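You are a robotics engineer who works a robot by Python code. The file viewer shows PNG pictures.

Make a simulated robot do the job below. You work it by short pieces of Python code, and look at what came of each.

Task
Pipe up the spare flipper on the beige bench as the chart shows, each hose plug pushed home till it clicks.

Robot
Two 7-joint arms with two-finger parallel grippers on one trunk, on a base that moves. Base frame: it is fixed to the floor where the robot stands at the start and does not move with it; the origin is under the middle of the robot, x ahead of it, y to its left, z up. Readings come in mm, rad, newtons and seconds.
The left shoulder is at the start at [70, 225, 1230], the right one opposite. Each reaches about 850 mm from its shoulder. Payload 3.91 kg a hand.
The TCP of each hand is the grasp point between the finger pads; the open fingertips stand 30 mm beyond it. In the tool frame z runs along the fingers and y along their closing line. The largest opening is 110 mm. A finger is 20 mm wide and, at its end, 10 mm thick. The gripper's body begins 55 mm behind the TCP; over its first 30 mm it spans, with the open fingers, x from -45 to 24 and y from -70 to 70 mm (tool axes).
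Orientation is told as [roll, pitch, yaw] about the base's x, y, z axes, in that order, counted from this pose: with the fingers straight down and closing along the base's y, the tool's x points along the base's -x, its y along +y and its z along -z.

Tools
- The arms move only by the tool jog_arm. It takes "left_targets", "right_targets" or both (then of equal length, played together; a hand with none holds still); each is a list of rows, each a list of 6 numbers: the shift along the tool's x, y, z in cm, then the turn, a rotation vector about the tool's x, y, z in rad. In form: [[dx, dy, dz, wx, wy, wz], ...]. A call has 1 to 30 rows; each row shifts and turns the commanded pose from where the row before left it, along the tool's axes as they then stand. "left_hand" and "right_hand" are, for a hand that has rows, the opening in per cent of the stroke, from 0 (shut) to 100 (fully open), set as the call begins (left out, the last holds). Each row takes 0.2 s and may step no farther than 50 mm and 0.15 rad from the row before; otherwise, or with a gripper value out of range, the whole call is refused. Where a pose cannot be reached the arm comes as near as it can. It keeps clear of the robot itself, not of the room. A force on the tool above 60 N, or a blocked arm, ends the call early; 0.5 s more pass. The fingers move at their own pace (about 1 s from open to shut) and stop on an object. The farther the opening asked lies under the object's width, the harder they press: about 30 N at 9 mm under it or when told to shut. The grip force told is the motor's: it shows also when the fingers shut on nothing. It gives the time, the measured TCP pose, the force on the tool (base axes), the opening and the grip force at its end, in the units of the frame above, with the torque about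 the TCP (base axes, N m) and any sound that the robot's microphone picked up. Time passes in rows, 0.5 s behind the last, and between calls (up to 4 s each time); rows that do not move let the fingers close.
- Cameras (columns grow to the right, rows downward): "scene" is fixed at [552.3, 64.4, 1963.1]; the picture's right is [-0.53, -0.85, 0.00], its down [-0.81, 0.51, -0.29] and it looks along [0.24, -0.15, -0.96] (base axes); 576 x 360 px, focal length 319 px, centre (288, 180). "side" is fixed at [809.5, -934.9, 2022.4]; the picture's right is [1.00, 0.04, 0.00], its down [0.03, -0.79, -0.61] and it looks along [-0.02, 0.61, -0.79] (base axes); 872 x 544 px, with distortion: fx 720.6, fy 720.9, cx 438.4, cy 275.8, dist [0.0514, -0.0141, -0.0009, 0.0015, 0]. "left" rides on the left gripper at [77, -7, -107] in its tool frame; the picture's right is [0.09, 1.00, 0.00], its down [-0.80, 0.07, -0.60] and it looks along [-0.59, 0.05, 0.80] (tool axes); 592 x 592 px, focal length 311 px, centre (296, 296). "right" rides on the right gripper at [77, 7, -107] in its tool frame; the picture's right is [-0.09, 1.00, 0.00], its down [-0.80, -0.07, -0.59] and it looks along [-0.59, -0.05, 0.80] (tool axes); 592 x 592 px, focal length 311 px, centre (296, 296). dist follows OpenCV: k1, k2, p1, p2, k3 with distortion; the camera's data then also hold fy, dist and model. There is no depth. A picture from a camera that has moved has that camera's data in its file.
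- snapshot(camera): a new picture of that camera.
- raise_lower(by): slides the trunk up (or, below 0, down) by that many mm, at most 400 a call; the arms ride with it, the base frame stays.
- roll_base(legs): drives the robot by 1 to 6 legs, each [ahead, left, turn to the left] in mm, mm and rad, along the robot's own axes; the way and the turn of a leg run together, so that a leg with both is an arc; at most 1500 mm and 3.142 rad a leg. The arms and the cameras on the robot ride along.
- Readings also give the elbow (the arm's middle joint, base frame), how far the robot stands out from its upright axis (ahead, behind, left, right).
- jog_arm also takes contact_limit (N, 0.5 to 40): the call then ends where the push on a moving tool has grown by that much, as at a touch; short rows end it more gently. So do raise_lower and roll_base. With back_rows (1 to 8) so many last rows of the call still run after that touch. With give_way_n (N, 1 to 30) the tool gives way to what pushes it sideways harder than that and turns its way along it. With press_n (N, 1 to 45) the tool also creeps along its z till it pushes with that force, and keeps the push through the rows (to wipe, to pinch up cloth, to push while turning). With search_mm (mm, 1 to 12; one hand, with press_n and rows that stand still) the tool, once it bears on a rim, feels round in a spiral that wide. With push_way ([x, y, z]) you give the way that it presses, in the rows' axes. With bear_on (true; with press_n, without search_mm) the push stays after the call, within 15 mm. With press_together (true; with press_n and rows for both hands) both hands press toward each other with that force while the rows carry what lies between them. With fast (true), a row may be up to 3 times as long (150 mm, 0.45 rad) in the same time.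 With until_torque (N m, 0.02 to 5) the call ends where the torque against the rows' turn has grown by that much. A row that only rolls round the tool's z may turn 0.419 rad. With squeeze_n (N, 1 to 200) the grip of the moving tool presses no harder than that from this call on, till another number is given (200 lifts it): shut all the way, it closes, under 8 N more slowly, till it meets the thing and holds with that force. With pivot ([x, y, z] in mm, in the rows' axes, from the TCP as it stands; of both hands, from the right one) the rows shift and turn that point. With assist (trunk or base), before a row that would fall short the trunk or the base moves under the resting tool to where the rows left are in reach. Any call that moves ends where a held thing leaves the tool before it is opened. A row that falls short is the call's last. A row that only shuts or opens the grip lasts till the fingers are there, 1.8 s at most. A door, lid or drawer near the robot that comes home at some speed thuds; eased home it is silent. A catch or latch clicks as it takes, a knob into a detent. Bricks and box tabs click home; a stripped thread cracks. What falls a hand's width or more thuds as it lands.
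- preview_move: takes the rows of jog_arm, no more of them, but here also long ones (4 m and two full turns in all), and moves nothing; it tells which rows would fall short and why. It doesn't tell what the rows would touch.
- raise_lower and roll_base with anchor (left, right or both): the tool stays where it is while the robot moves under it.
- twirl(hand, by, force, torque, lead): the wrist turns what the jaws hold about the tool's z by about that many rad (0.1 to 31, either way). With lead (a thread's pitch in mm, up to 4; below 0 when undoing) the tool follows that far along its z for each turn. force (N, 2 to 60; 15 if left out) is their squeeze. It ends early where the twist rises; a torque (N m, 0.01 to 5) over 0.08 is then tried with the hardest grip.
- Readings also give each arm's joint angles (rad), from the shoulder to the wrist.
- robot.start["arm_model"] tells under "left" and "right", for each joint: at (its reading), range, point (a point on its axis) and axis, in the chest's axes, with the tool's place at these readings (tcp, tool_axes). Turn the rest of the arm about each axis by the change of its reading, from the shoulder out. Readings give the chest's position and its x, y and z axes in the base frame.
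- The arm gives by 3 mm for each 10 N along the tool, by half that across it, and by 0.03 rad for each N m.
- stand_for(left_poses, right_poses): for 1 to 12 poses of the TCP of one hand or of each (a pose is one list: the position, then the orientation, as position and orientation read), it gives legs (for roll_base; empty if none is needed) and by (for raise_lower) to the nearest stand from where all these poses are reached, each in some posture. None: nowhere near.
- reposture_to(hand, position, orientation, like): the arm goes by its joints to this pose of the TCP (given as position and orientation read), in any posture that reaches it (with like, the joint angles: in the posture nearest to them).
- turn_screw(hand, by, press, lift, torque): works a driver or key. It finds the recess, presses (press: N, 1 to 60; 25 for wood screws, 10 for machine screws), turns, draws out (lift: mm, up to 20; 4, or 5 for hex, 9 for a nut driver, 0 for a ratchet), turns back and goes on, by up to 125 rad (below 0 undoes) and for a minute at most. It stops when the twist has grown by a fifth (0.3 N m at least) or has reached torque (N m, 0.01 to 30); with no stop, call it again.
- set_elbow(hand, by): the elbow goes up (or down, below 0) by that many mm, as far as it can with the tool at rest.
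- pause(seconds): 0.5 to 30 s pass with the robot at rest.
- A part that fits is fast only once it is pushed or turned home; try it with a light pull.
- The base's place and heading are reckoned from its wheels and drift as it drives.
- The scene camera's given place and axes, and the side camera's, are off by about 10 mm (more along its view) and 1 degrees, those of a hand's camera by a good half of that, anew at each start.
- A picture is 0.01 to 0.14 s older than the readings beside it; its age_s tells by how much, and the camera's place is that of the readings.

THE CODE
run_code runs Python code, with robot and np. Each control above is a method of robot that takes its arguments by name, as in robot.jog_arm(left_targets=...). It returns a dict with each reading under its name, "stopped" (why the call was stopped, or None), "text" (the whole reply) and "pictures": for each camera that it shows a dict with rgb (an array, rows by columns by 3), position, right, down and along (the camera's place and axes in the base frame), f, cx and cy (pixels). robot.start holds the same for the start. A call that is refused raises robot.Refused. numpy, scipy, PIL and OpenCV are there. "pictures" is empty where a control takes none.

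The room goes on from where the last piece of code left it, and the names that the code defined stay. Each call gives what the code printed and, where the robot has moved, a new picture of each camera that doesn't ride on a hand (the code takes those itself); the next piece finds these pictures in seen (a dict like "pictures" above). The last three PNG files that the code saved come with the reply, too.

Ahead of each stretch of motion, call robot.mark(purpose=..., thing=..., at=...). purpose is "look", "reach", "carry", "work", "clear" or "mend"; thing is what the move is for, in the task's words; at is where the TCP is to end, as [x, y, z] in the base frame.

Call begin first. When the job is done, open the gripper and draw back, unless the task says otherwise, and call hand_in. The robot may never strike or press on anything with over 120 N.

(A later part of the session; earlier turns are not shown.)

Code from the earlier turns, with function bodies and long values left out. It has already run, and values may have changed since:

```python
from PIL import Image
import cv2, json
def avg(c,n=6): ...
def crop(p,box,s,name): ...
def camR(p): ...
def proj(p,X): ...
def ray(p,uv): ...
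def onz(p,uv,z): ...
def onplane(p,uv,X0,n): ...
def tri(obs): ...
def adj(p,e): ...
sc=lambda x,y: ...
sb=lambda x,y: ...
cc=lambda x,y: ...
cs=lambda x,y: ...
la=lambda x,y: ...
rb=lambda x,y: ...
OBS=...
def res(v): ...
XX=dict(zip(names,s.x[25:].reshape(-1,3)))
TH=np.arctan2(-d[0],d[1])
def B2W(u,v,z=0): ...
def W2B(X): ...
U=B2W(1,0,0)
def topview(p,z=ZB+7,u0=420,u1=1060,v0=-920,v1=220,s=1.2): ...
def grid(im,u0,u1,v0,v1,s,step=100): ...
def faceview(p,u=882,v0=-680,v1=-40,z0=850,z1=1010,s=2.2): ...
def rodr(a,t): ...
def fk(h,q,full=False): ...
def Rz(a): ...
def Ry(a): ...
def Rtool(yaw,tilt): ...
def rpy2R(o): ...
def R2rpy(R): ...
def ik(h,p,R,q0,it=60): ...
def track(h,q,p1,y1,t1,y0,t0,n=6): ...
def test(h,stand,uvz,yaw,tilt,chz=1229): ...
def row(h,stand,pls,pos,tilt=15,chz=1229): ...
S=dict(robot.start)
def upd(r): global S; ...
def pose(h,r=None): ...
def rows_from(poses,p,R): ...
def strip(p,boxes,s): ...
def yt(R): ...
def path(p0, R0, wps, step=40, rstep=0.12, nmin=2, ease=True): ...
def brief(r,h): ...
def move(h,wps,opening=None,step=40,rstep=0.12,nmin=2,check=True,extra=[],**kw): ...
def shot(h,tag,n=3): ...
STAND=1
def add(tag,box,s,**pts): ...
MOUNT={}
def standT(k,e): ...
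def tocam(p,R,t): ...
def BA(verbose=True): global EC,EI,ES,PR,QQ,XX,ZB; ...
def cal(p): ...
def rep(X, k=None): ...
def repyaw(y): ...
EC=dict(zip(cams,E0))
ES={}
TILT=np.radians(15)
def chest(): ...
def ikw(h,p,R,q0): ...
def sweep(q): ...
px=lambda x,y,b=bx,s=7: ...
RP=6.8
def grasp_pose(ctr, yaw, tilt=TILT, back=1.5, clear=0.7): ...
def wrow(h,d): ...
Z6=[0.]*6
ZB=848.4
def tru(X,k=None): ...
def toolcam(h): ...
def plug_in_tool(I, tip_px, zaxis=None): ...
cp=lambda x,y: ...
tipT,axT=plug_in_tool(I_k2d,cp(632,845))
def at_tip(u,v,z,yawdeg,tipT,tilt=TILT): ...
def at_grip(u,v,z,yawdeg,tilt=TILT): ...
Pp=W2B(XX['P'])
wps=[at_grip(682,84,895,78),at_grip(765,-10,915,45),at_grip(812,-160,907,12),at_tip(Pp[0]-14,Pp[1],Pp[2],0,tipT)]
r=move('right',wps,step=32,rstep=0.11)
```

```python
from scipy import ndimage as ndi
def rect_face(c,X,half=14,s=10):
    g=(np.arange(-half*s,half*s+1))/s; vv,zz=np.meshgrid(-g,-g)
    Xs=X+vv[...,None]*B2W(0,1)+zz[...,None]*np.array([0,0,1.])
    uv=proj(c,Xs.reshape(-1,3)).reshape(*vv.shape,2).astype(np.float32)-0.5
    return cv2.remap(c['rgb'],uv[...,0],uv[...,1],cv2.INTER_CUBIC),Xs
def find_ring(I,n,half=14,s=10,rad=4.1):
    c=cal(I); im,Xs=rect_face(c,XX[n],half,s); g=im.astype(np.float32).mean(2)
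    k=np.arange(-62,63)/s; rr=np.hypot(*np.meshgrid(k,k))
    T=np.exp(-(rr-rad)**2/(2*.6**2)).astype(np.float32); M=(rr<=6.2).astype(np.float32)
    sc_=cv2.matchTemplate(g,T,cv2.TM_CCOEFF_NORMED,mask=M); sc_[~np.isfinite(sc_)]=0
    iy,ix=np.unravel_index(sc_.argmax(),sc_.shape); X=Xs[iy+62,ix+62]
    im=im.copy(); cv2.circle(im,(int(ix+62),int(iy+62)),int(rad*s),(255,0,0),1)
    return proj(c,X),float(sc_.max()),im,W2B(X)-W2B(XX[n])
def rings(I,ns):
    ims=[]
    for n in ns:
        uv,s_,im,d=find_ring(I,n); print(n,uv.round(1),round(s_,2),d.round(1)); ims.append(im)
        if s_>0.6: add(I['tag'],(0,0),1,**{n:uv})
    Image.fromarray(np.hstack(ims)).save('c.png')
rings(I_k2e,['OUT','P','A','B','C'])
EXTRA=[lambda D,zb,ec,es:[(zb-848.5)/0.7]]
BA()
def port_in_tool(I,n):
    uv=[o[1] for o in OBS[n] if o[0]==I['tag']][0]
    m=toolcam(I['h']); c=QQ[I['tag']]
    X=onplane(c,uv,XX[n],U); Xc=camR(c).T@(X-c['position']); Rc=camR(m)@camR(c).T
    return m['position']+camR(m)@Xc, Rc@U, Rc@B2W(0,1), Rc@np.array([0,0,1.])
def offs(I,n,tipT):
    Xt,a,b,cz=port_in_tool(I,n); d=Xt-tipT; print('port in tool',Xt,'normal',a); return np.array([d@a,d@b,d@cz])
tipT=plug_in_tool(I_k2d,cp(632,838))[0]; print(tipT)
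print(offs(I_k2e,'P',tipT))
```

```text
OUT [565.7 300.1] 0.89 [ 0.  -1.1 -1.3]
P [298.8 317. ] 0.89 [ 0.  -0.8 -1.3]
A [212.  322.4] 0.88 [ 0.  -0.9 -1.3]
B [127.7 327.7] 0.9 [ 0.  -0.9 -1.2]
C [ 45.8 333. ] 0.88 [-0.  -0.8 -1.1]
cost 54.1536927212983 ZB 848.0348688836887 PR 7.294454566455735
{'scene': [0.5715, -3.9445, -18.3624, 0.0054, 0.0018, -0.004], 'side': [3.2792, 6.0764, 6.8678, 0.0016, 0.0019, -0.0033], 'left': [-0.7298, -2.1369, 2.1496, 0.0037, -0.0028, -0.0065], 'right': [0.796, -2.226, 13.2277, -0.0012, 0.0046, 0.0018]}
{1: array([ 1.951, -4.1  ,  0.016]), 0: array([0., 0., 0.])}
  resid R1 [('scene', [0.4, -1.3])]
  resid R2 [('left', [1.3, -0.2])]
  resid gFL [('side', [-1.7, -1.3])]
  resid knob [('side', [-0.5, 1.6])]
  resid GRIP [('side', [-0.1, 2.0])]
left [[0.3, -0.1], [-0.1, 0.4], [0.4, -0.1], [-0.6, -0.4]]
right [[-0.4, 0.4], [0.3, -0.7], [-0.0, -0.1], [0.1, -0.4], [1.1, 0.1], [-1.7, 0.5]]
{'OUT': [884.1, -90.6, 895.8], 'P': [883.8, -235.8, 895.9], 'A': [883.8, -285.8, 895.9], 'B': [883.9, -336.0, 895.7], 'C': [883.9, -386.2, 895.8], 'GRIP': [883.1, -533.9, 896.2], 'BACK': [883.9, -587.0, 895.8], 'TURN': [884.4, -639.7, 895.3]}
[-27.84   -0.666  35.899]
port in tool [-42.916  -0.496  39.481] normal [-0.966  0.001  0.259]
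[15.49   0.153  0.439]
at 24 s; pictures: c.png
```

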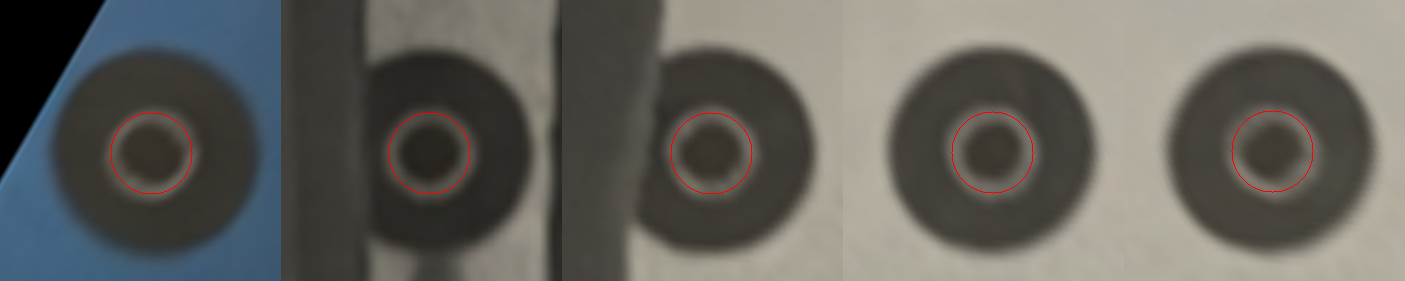

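```python
def brow(h,du=0,dv=0,dz=0):
    y=repyaw(TH); return wrow(h,[du*np.cos(y)-dv*np.sin(y),du*np.sin(y)+dv*np.cos(y),dz])
def tipB(h,tipT):
    p,R=pose(h); return W2B(tru(p+R@tipT))
def fB(h):
    return Rz(-repyaw(TH))@np.array(S[h+'_contact_force'])
def extra_text(r):
    for l in r['text'].split('\n'):
        if not any(l.startswith(k) for k in ['t:','left_','right_','trunk','robot x','stands','chest','right joints','left joints']): print('  >>',l)
robot.mark(purpose='work',thing='black hose plug into valve block P',at=at_tip(Pp[0]+15,Pp[1],Pp[2],0,tipT)[0].round(0).tolist())
print(tipB('right',tipT))
rows=[brow('right',4,0.05,0.05)]*3+[brow('right',2)]*11
r=upd(robot.jog_arm(right_targets=rows,contact_limit=10)); brief(r,'right'); extra_text(r); print(tipB('right',tipT),fB('right'))
shot('right','k2f',4); crop(I_k2f,(206,180,386,350),7,'b.png')
```

```text
[ 868.638 -235.913  896.679]
t=27.2 stop=stopped in row 14 (right hand): the force on the tool changed by as much as was asked; the commanded pose now lies on the row's line, as far along as the tool got p=[888.4  44.7 925.4] yaw=17.4 tilt=14.7 rpy=[-0.003, -0.256, 0.305] F=[-0.6, -2.9, 1.6] w=12.6 g=29.9 q=[1.806, 0.581, -2.077, 1.536, -1.075, -0.017, 2.625]
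  >> stopped in row 14 (right hand): the force on the tool changed by as much as was asked; the commanded pose now lies on the row's line, as far along as the tool got
[ 895.081 -236.636  897.723] [-1.452 -2.581  1.6  ]
at 27 s; pictures: scene, side, b.png
```

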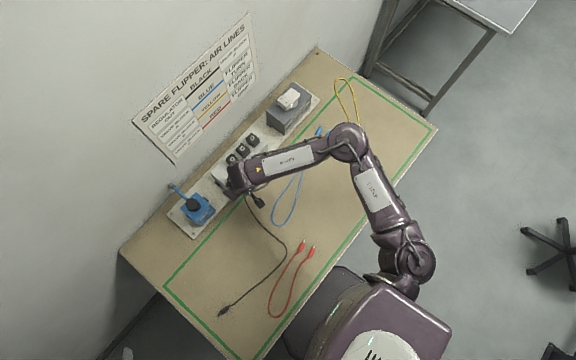

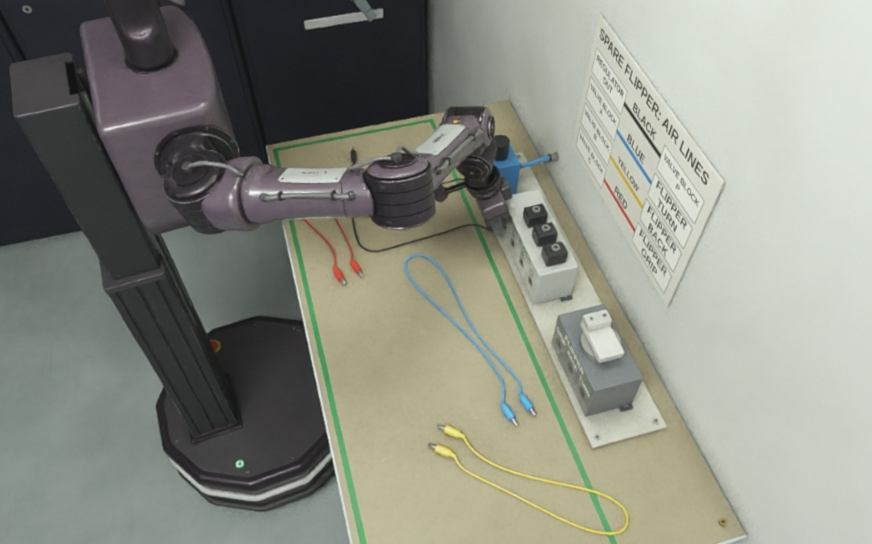

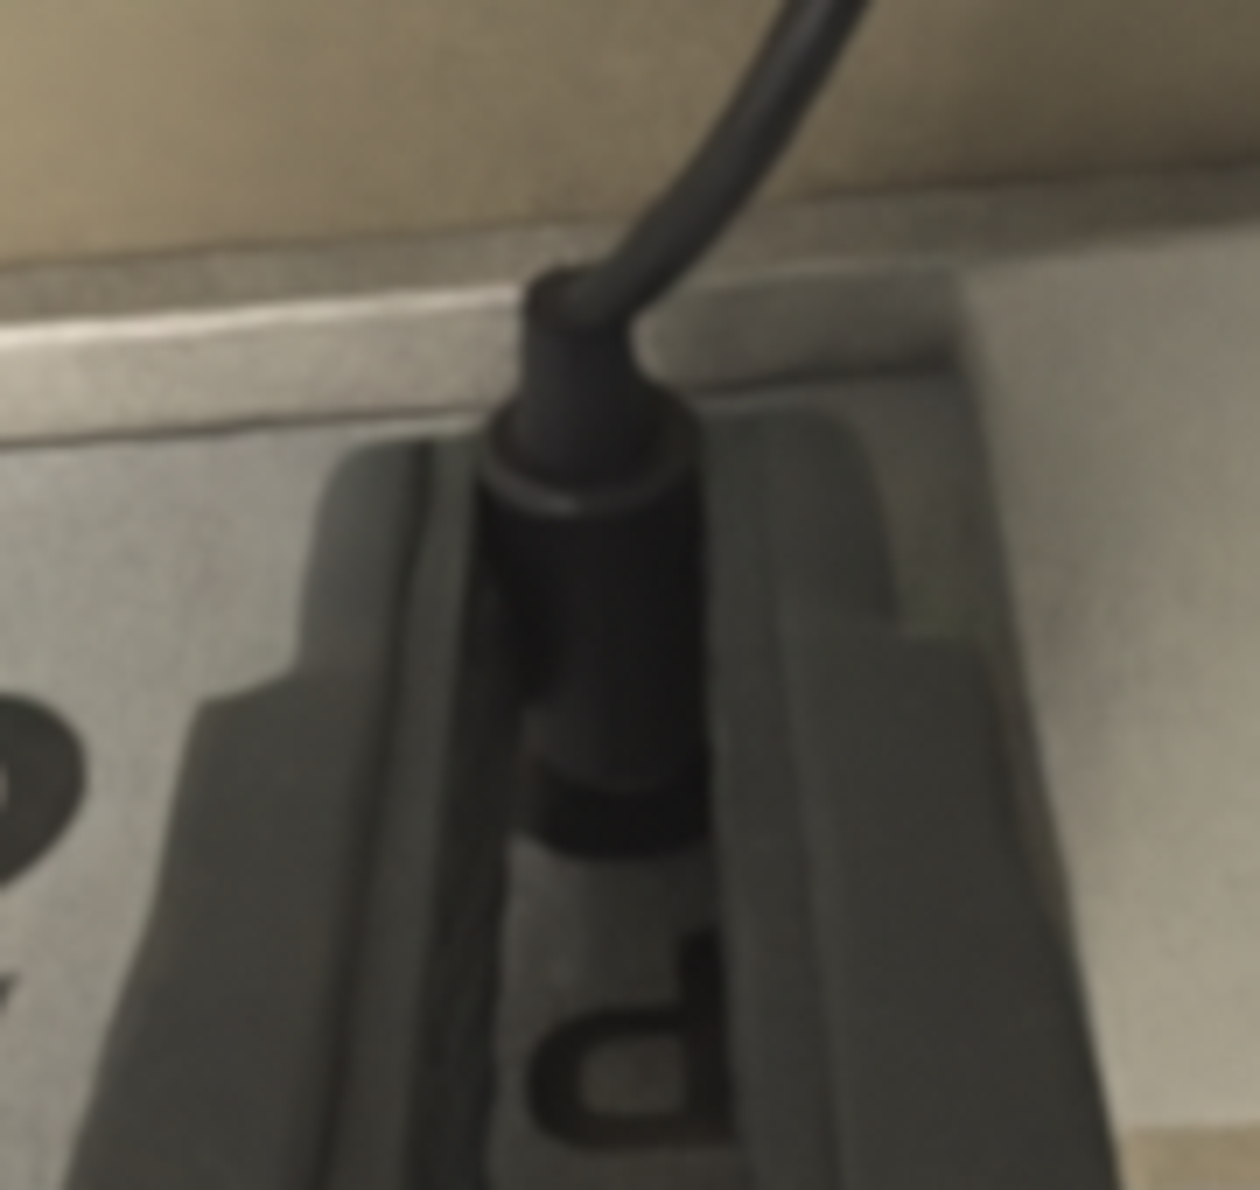

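```python
rows=[brow('right',1.5,-0.05,0.03)]*10
r=upd(robot.jog_arm(right_targets=rows,contact_limit=28)); brief(r,'right'); extra_text(r); print(tipB('right',tipT),fB('right'))
shot('right','k2g',4); crop(I_k2g,(206,180,386,350),7,'b.png')
```

```text
t=29.4 stop=None p=[892.3  46.  925.4] yaw=17.6 tilt=13.8 rpy=[-0.006, -0.241, 0.308] F=[-21.4, -11.2, 5.4] w=12.6 g=30.1 q=[1.791, 0.552, -2.073, 1.471, -1.082, 0.017, 2.595]
  >> heard: snap
  >> heard: snap
[ 898.774 -236.58   897.188] [-23.79   -4.174   5.4  ]
at 29 s; pictures: scene, side, b.png
```

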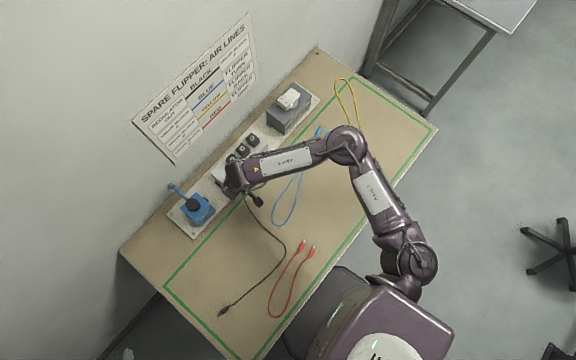

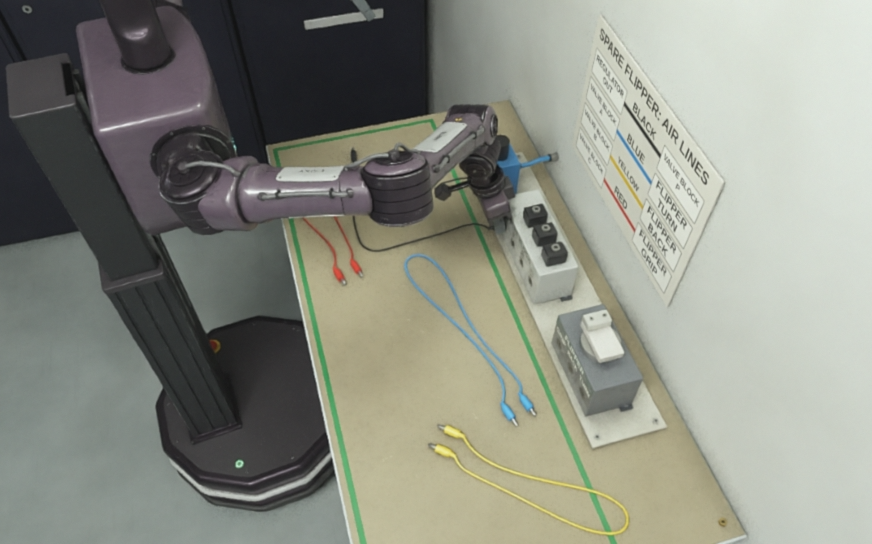

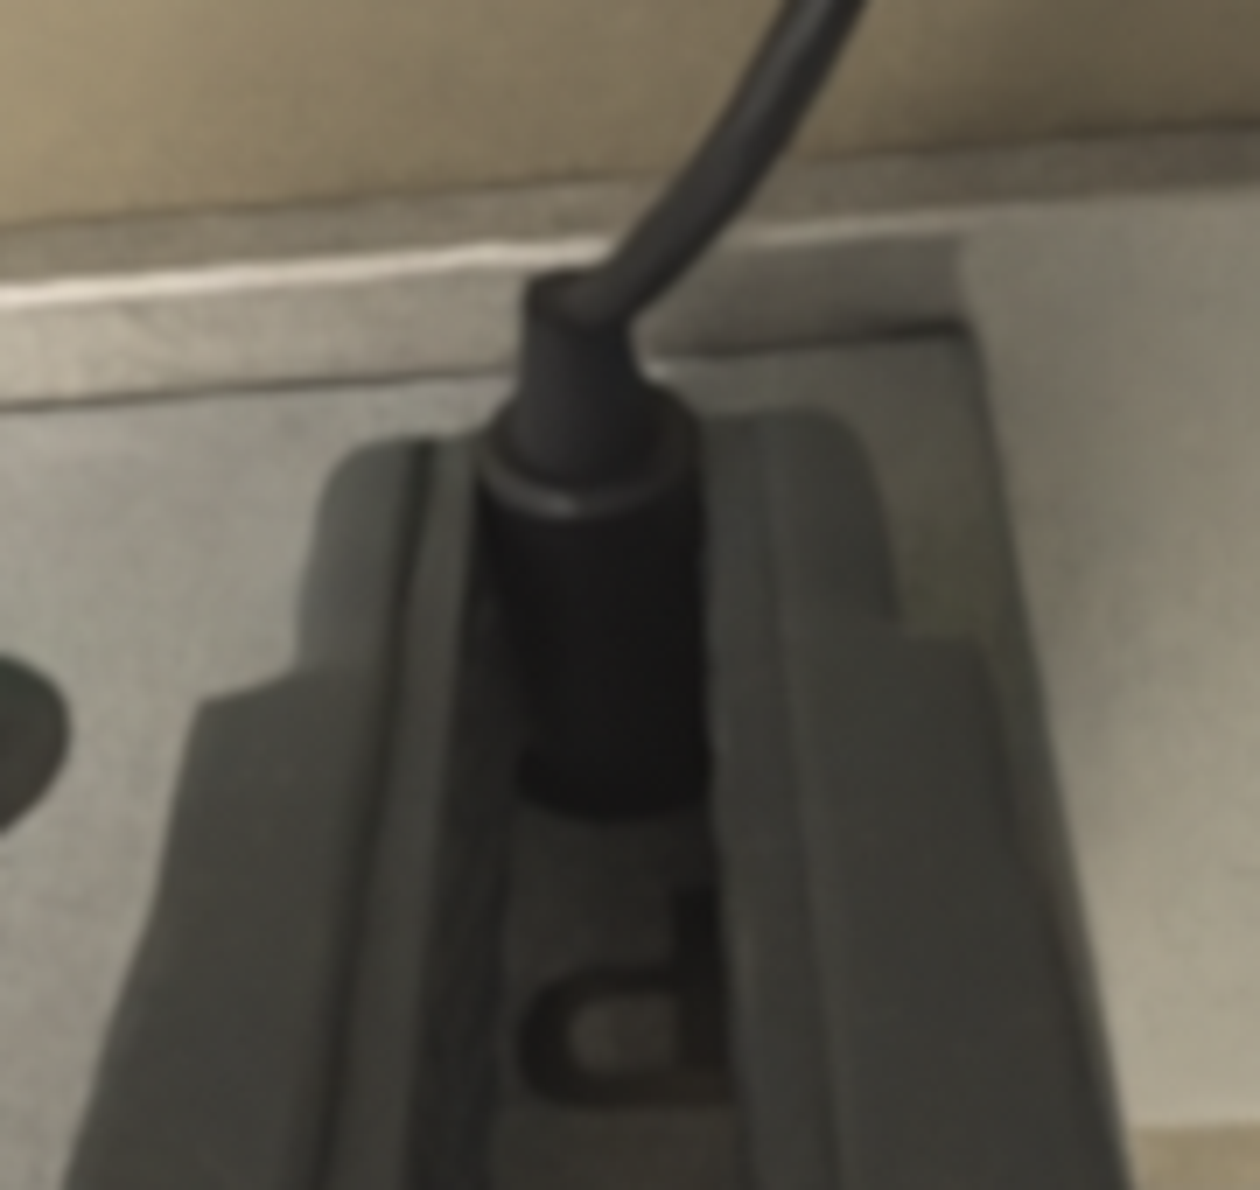

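```python
def brief(r,h):
    p,R=pose(h,r); y,t=yt(R)
    print(f"t={r['t']} p={p} yawB={np.degrees(y-repyaw(TH)):.1f} tilt={np.degrees(t):.1f} roll={r[h+'_orientation'][0]} FB={fB(h).round(1)} w={r[h+'_width']} g={r[h+'_gripper_force']} q={r[h+'_joint angles']}")
    extra_text(r)
rows=[brow('right',-3.4)]*4+[Z6]*2
r=upd(robot.jog_arm(right_targets=rows)); brief(r,'right'); print(tipB('right',tipT))
shot('right','k2h',4); crop(I_k2h,(206,180,386,350),7,'b.png')
```

```text
t=30.7 p=[893.2  45.3 924.5] yawB=-0.3 tilt=15.2 roll=-0.005 FB=[ 3.2 -2.9  0.6] w=12.6 g=30.2 q=[1.798, 0.581, -2.066, 1.531, -1.075, -0.03, 2.62]
[ 900.083 -237.594  897.149]
at 31 s; pictures: scene, side, b.png
```

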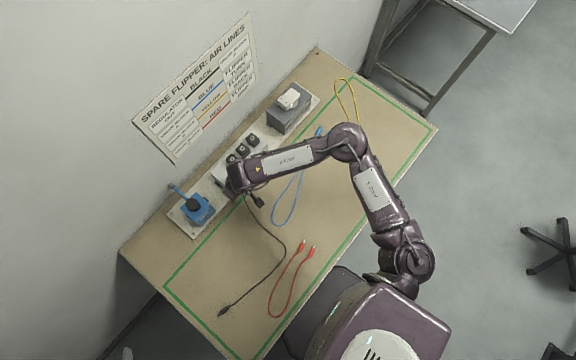

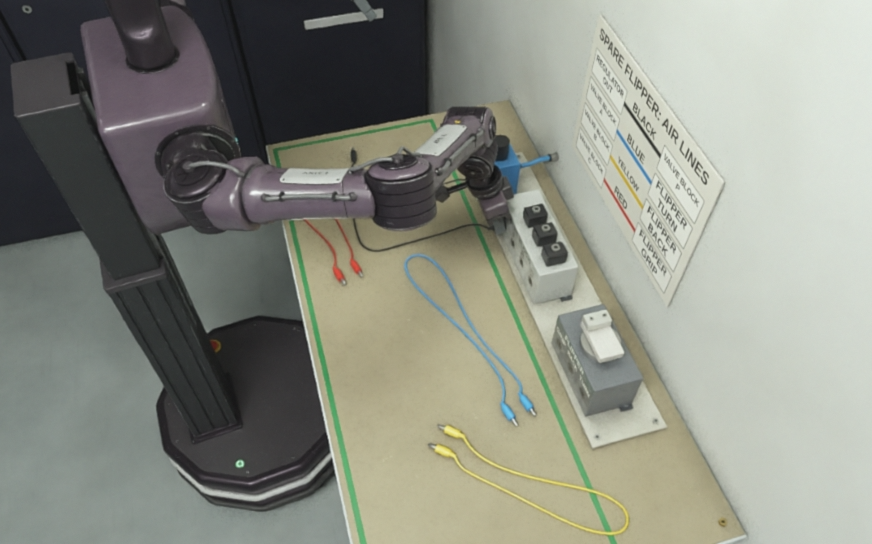

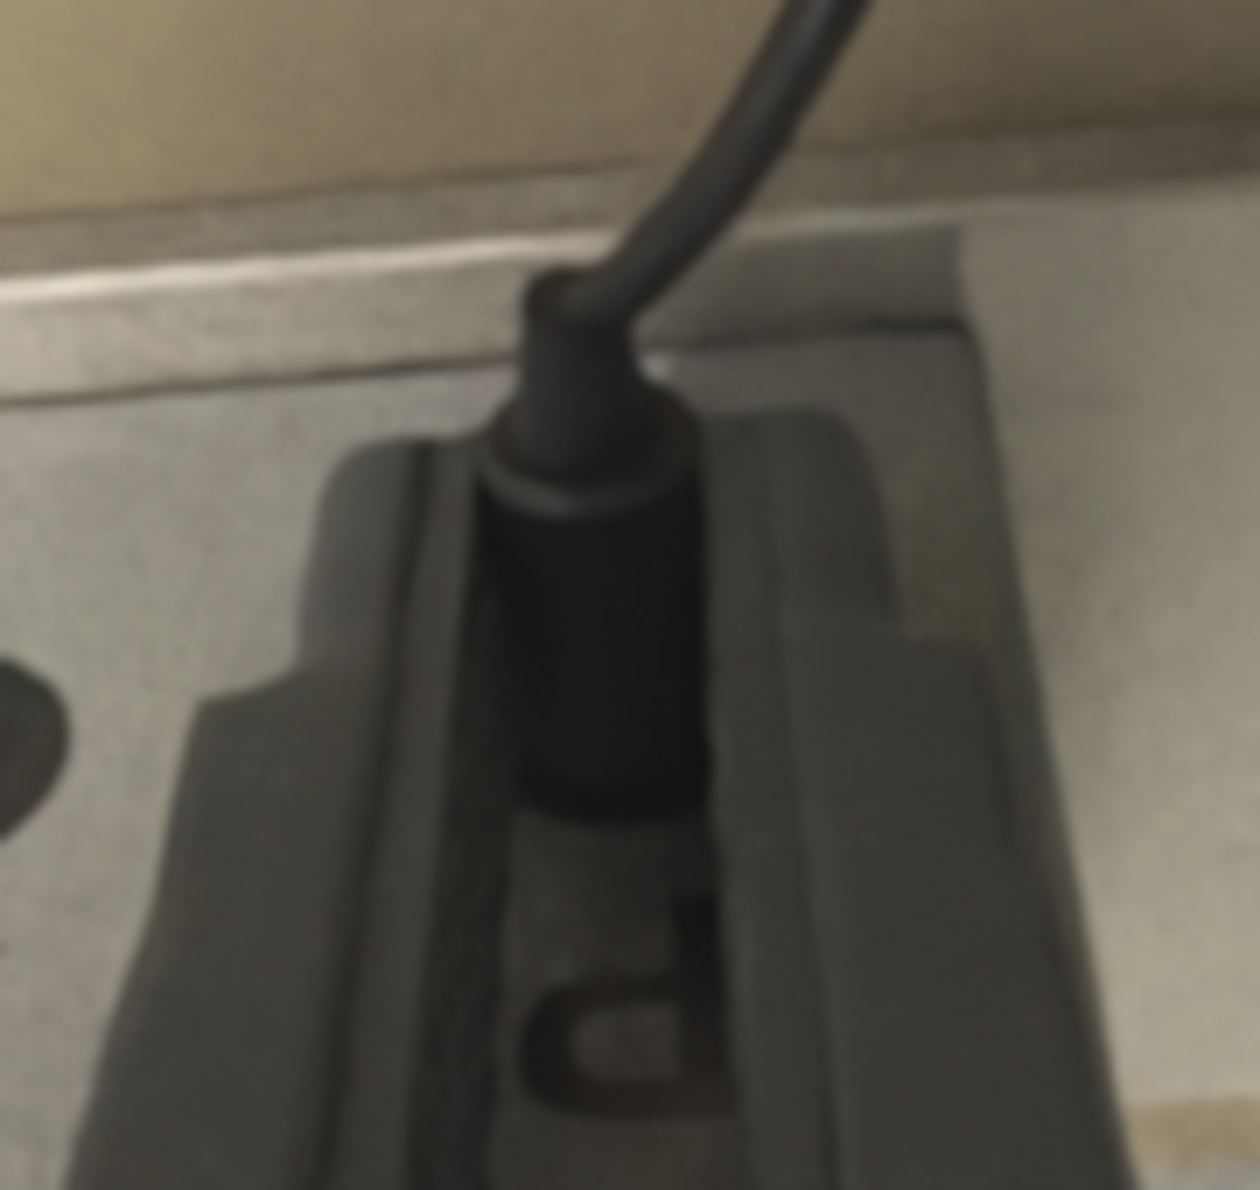

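```python
def fixed(n=5):
    out={}
    for c in ['scene','side']:
        p=avg(c,n); p['h']=c; out[c]=cal(p)
    return out
def tops(F,u0,u1,v0,v1,s,name='a.png',step=50):
    ims=[grid(topview(F[c],ZB+RP,u0,u1,v0,v1,s),u0,u1,v0,v1,s,step) for c in F]
    Image.fromarray(np.hstack(ims) if ims[0].shape[1]<800 else np.vstack(ims)).save(name)
F=fixed(); tops(F,560,710,20,170,4.5)
print(W2B(XX['K1']))
```

```text
[634.946  96.852 855.334]
at 31 s; pictures: a.png
```

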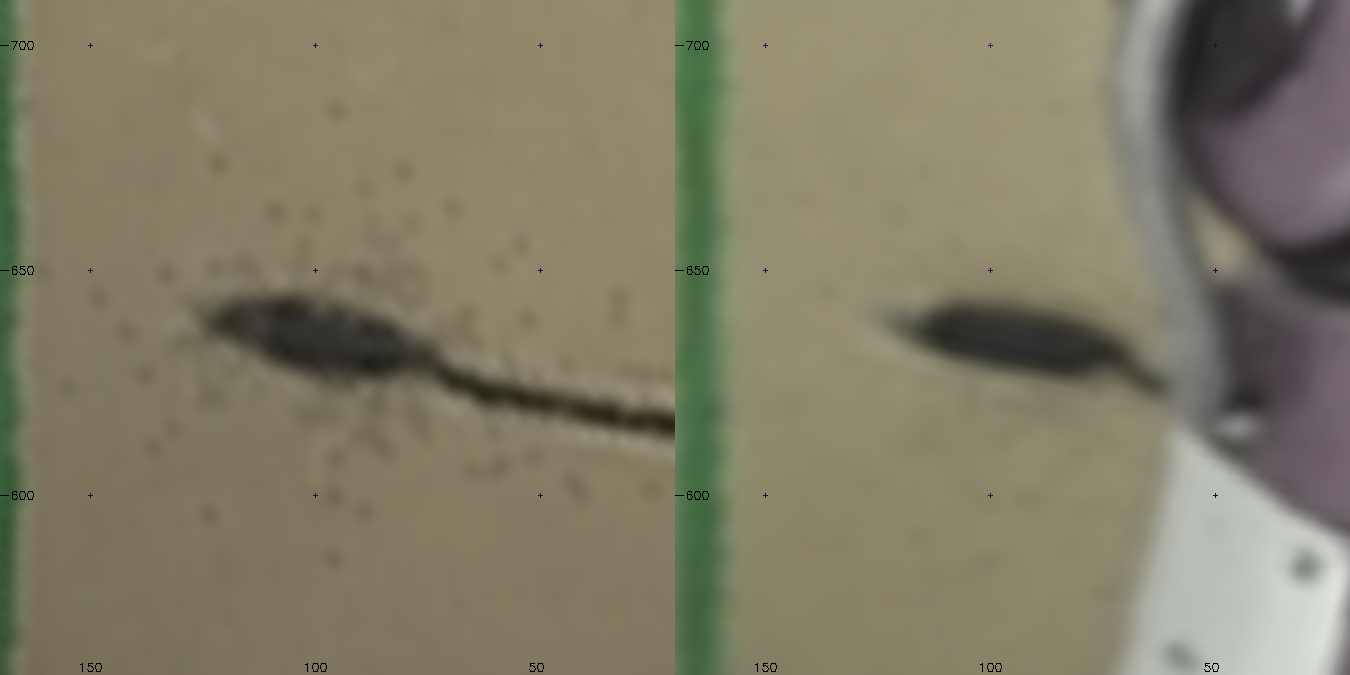

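```python
def release(h,thing,w=30):
    p,R=pose(h); robot.mark(purpose='clear',thing=thing,at=(p-R[:,2]*40).round(0).tolist())
    r=upd(robot.jog_arm(**{h+'_targets':[Z6],h+'_hand':w/1.1})); brief(r,h)
def liftwp(h,up=38,back=14):
    p,R=pose(h); y=repyaw(TH); return (p+np.array([-back*np.cos(y),-back*np.sin(y),up]),R)
def circ(X,a,r,n=32):
    e1=np.cross(a,[0,0,1.]); e1/=np.linalg.norm(e1); e2=np.cross(a,e1); t=np.linspace(0,2*np.pi,n,endpoint=False)
    return X+r*(np.cos(t)[:,None]*e1+np.sin(t)[:,None]*e2)
PARTS=[(-12.5,6.8,12.5,6.8),(-23,3.3,-12.5,4.4),(12.5,2.8,27.5,2.8)]
def hulls(c,X,a,parts=PARTS):
    return [cv2.convexHull(proj(c,np.vstack([circ(X+a*s0,a,r0),circ(X+a*s1,a,r1)])).astype(np.float32))[:,0] for s0,r0,s1,r1 in parts]
def colourmap(rgb,col):
    f=rgb.astype(np.float32); r,g,b=f[...,0],f[...,1],f[...,2]; s_=r+g+b+1
    if col=='K': return np.clip(((b-0.83*r)/s_)*40,-1,1)*(s_<260)+(-1.0)*(s_>=260)
    if col=='B': return np.clip((b-r)/s_*12-0.3,-1,1)
    if col=='R': return np.clip(((r-g)/s_-0.17)*10,-1,1)
    if col=='Y': return np.clip(((g-b)/s_-0.17)*14,-1,1)
def fit_plug(I,X,yaw,col,fit=True,name='b.png',z=None,pitch=0):
    from scipy.optimize import minimize
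    c=cal(I); z=ZB+RP if z is None else z; X=np.array([X[0],X[1],z]); uv=proj(c,X); b=(int(uv[0])-80,int(uv[1])-80,int(uv[0])+80,int(uv[1])+80); s=6
    im=np.array(Image.fromarray(I['rgb']).crop(b).resize((160*s,160*s),Image.BICUBIC)); M=colourmap(im,col)
    def geo(v): return X+[v[0],v[1],0],np.array([np.cos(yaw+v[2]/20)*np.cos(pitch),np.sin(yaw+v[2]/20)*np.cos(pitch),np.sin(pitch)])
    def cost(v):
        m=np.zeros(M.shape,np.uint8)
        for hh in hulls(c,*geo(v),PARTS[:2]): cv2.fillConvexPoly(m,np.round(((hh-b[:2])*s-.5)*16).astype(np.int32),255,cv2.LINE_8,4)
        return -M[m>0].sum()
    v=np.zeros(3)
    if fit:
        for st in (4,1): v=minimize(cost,v,method='Nelder-Mead',options=dict(initial_simplex=v+np.vstack([np.zeros(3),np.eye(3)*st]),xatol=.03,fatol=1)).x
    X1,a=geo(v); o=im.copy()
    for hh in hulls(c,X1,a): cv2.polylines(o,[np.round((hh-b[:2])*s).astype(np.int32)],True,(255,255,255),1,cv2.LINE_AA)
    Image.fromarray(o).save(name); y1=np.arctan2(a[1],a[0]); print('plug',W2B(X1).round(1),'yawB',round(np.degrees(y1-TH),1),'box',b)
    return X1,y1
X1,y1=fit_plug(I_k2b,XX['K1'],TH+np.radians(81),'K',name='a.png')
release('right','black hose plug in valve block P')
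pg,Rg=grasp_pose(X1,y1)
robot.mark(purpose='reach',thing='second black hose plug',at=pg.round(0).tolist())
r=move('right',[liftwp('right'),at_grip(760,-90,945,35),(pg+[0,0,50]-Rg[:,2]*15,Rg),(pg+[0,0,24],Rg)],step=40)
shot('right','k1a',4); X1,y1=fit_plug(I_k1a,X1,y1,'K')
```

```text
plug [635.4  97.7 854.8] yawB 80.1 box (279, 130, 439, 290)
t=31.7 p=[890.7  46.3 924.7] yawB=0.1 tilt=15.0 roll=0.001 FB=[-1.3  1.3 -0.4] w=29.6 g=0.0 q=[1.796, 0.583, -2.066, 1.532, -1.072, -0.028, 2.615]
t=35.3 p=[575.6 287.  901.7] yawB=79.8 tilt=14.8 roll=-0.001 FB=[-0.3 -0.2 -0.2] w=29.6 g=0.1 q=[1.761, -0.112, -1.988, 1.611, -0.887, 0.056, 2.021]
plug [634.1  97.7 854.8] yawB 80.2 box (214, 155, 374, 315)
at 35 s; pictures: scene, side, a.png, b.png
```

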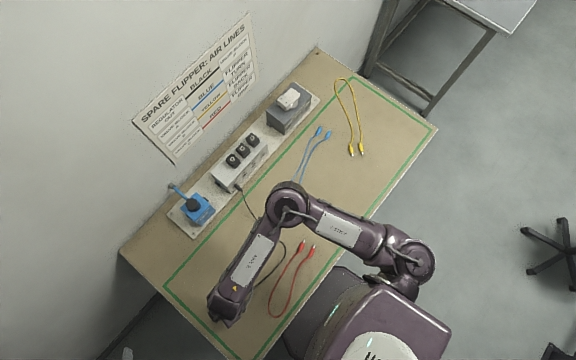

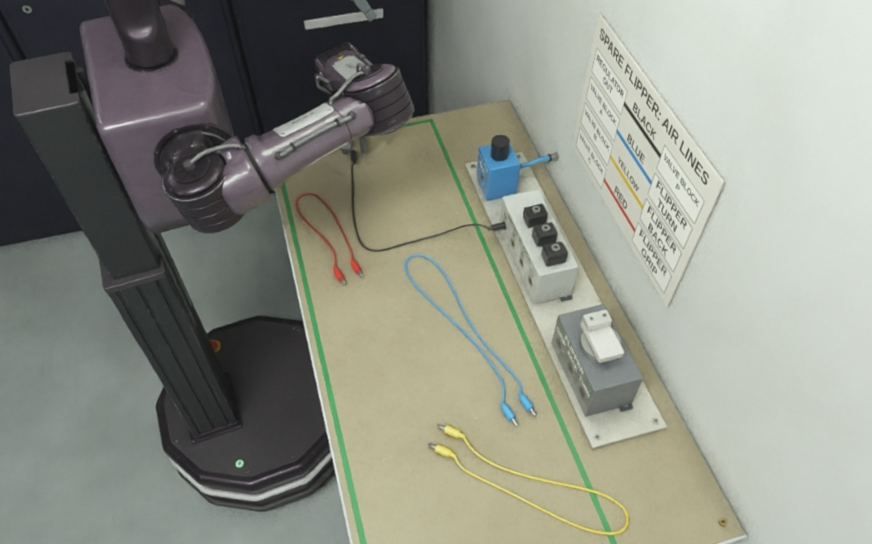

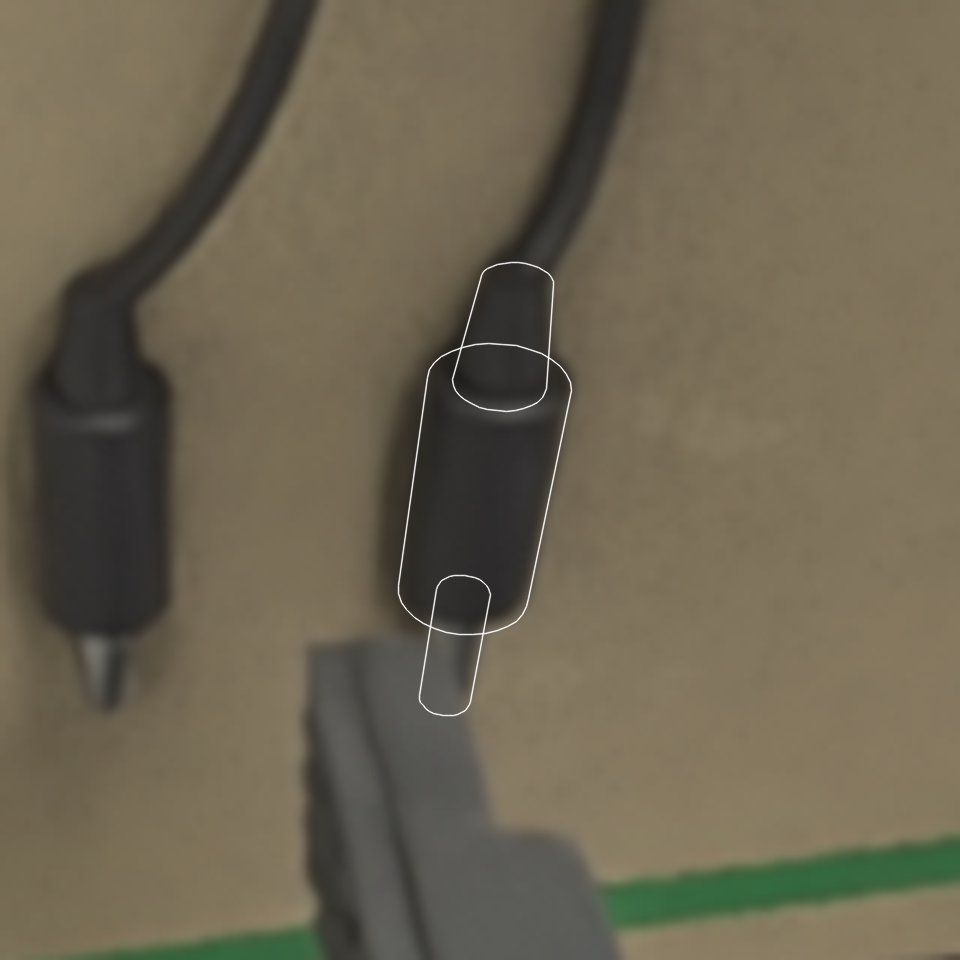

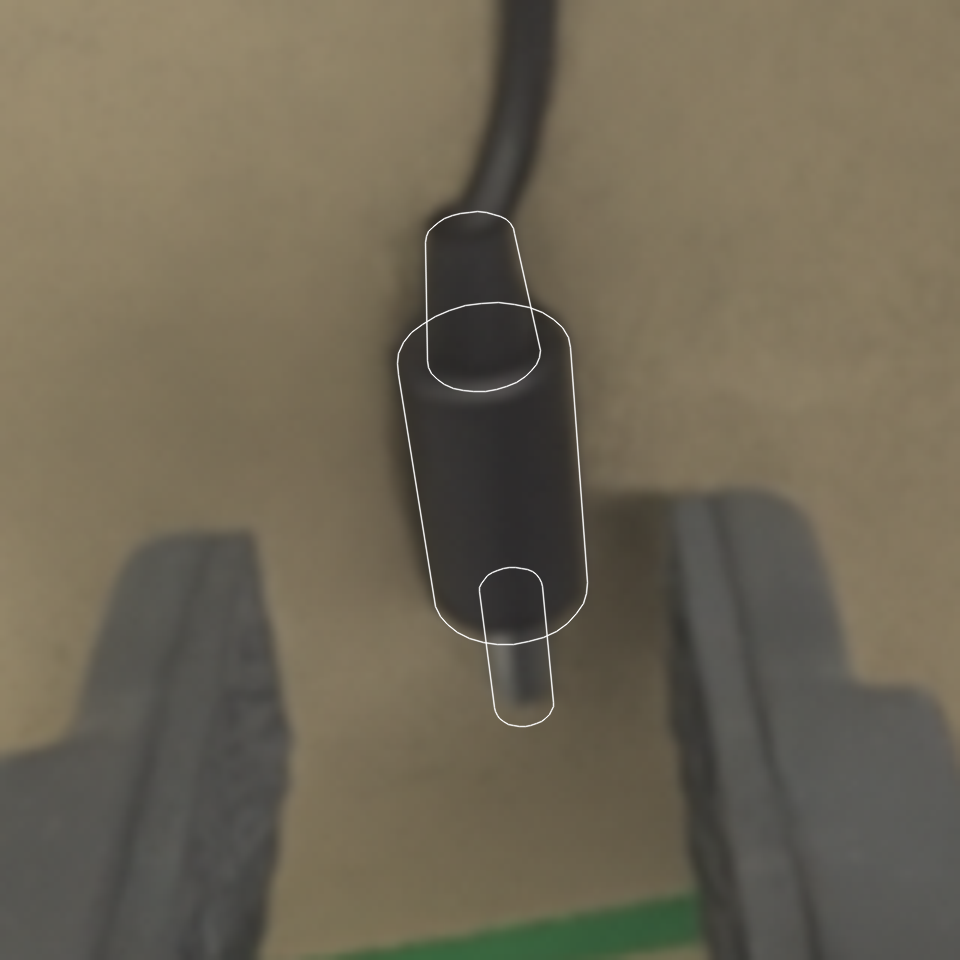

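```python
PARTS=[(-12,6.7,12,6.5),(-23,3.3,-12,4.4),(12,2.7,26,2.2)]
def grip(h,X1,y1,tag,thing,tilt=TILT,back=1.5,clear=1.0):
    pg,Rg=grasp_pose(X1,y1,tilt,back,clear)
    robot.mark(purpose='reach',thing=thing,at=pg.round(0).tolist())
    r=move(h,[(pg,Rg)],step=12,nmin=3); z1=S[h+'_position'][2]
    r=upd(robot.jog_arm(**{h+'_targets':[Z6],h+'_hand':0})); brief(r,h); print('wanted',pg,'mean z',(z1+S[h+'_position'][2])/2)
    I=shot(h,tag,4); I['zg']=(z1+S[h+'_position'][2])/2; crop(I,(206,180,386,350),7,'b.png'); return I
X1,y1=fit_plug(I_k1a,X1,y1,'K',name='a.png')
I=grip('right',X1,y1,'k1b','second black hose plug',back=2)
```

```text
plug [634.2  97.7 854.8] yawB 80.4 box (216, 154, 376, 314)
t=36.5 p=[574.2 285.5 881.3] yawB=80.6 tilt=14.8 roll=-0.002 FB=[-0.1  0.8 -0.1] w=29.6 g=0.1 q=[1.717, -0.126, -2.019, 1.585, -0.86, 0.033, 1.988]
t=37.2 p=[575.8 287.2 881.2] yawB=80.7 tilt=15.1 roll=-0.006 FB=[ 0.3 -0.6 -0.2] w=12.5 g=30.0 q=[1.719, -0.122, -2.021, 1.59, -0.857, 0.024, 1.986]
wanted [574.117 285.337 880.601] mean z 881.25
at 37 s; pictures: scene, side, a.png, b.png
```

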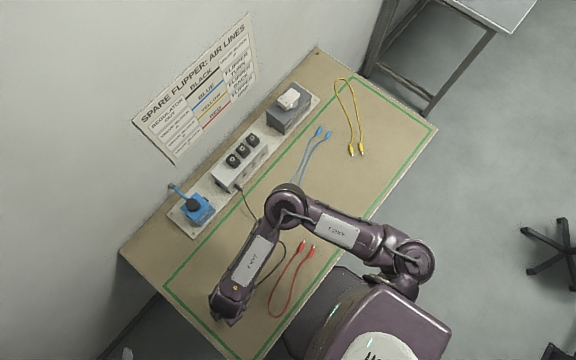

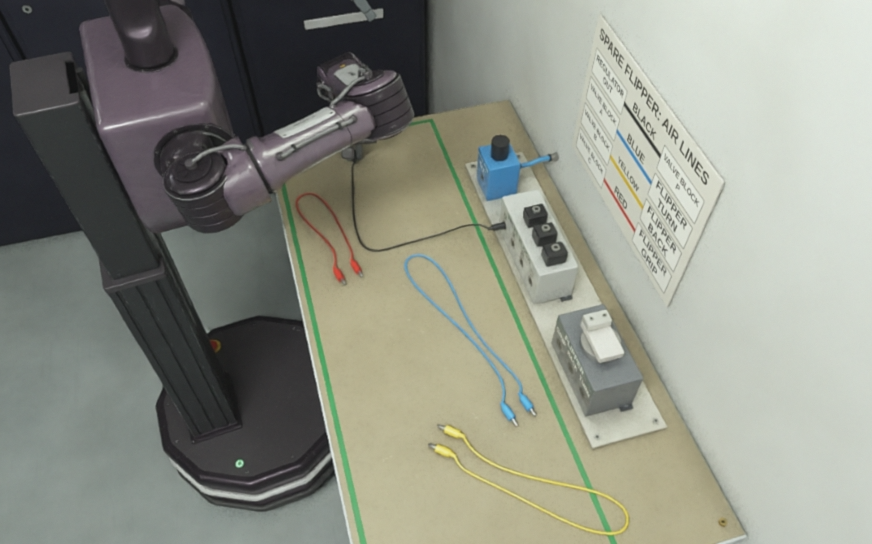

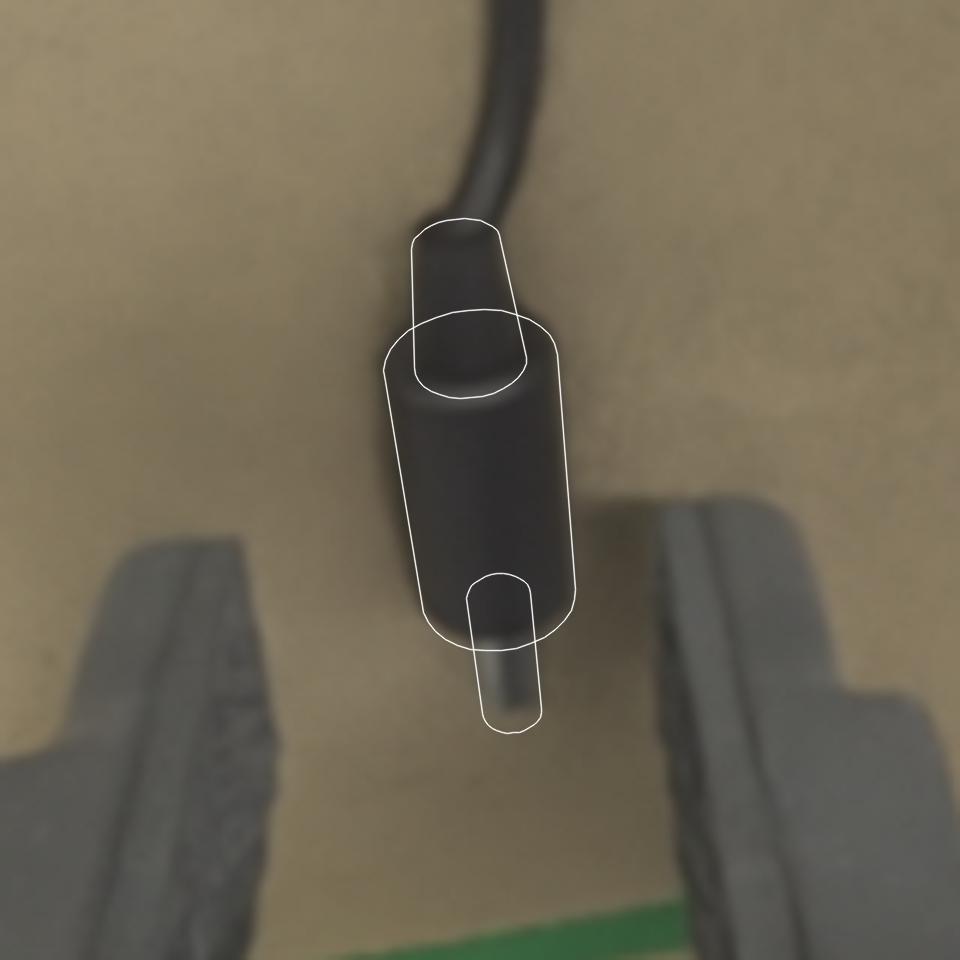

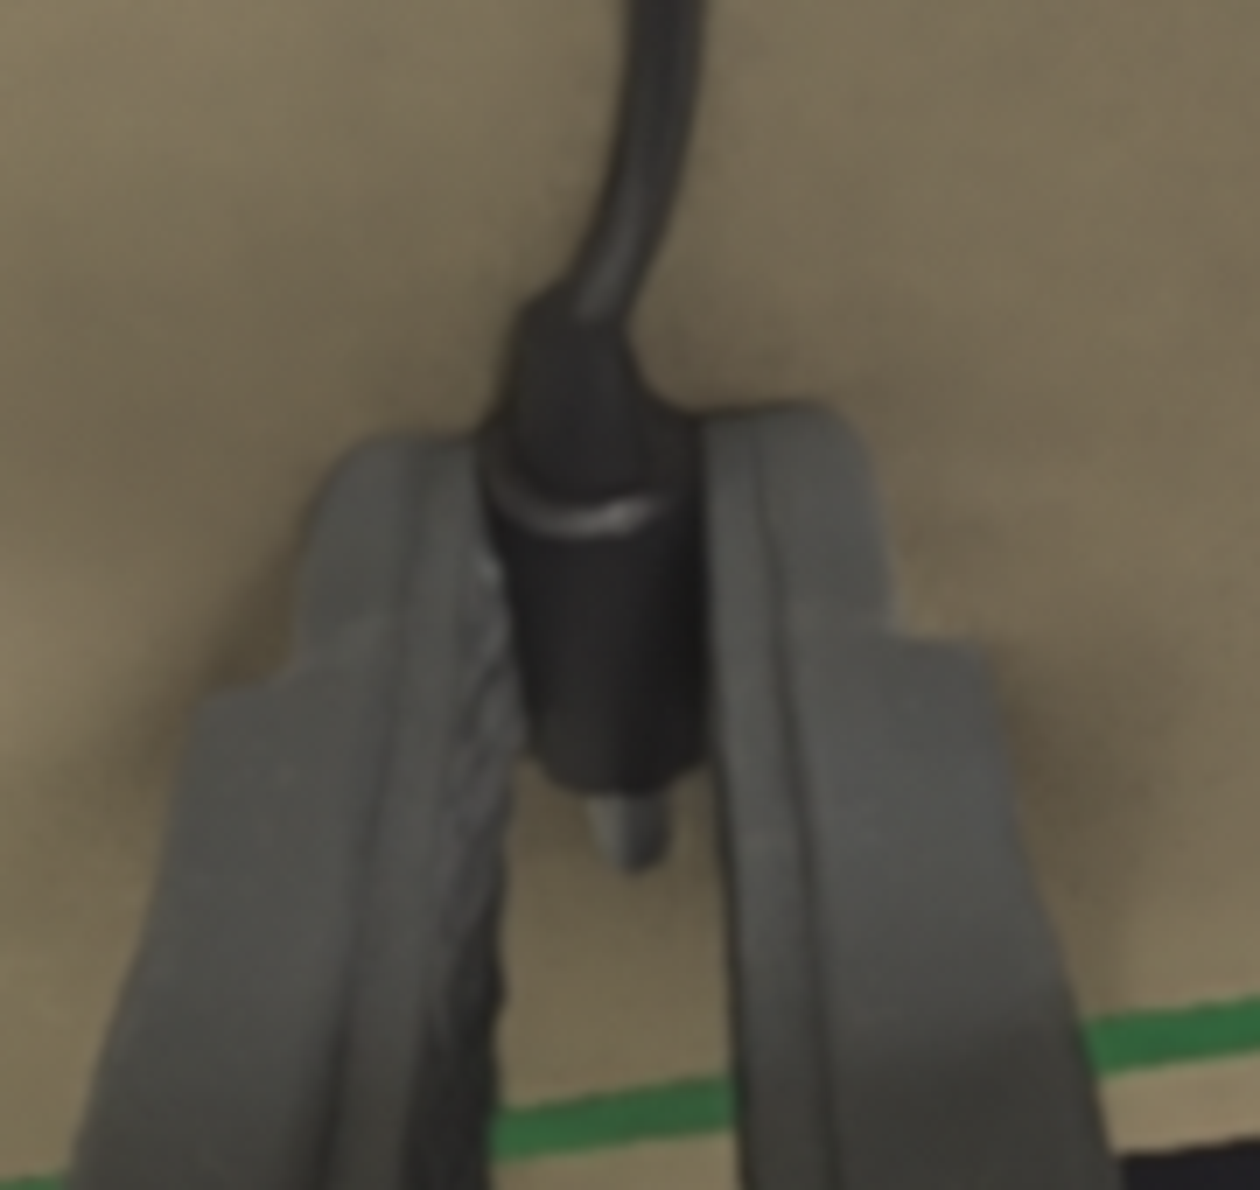

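```python
def tip_of(I,x,y,dz=0.3):
    p,R=I['tcp']; m=toolcam(I['h']); n=R.T@np.array([0,0,1.])
    return onplane(m,cp(x,y),n*(848.4+RP-dz-I['zg']),n)
def carry(h,port,via,tipT,tag,thing,ns,tilt=TILT,gap=13,step=34):
    Pp=W2B(XX[port]); tT=tipT*[1,0,1]
    robot.mark(purpose='carry',thing=thing,at=at_tip(Pp[0]+15,Pp[1],Pp[2],0,tT,tilt)[0].round(0).tolist())
    r=move(h,via+[at_tip(Pp[0]-gap,Pp[1],Pp[2]+0.5,0,tT,tilt)],step=step,rstep=0.115)
    I=shot(h,tag,4); crop(I,(206,180,386,350),7,'b.png'); crop(I,(0,0,592,400),2,'a.png'); rings(I,ns); return I
def offs2(I,n,tipT):
    QQ[I['tag']]=cal(I); return offs(I,n,tipT)
tipT=tip_of(I_k1b,632,856); print(tipT)
I=carry('right','OUT',[at_grip(648,92,893,78),at_grip(735,20,910,45),at_grip(805,-60,902,14)],tipT,'k1c','black hose plug to regulator OUT',['OUT','A','B'])
o=offs2(I,'OUT',tipT); print(o)
```

```text
[-28.918  -0.765  35.079]
t=41.6 p=[818.1 172.9 922.6] yawB=-0.1 tilt=14.7 roll=-0.001 FB=[-0.5  0.7  0.4] w=12.4 g=29.9 q=[1.728, 0.23, -1.96, 1.408, -1.168, -0.042, 2.854]
OUT [300.9 321.2] 0.83 [-0.  -0.6  3.4]
A [ -4.6 327.2] 0.09 [ 0.   7.5 -7.8]
B [-100.   355.3] 0.0 [-0.   7.8  7.8]
port in tool [-43.745   0.556  36.688] normal [-0.967  0.002  0.255]
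[14.75   1.291  2.221]
at 42 s; pictures: scene, side, b.png, a.png, c.png
```

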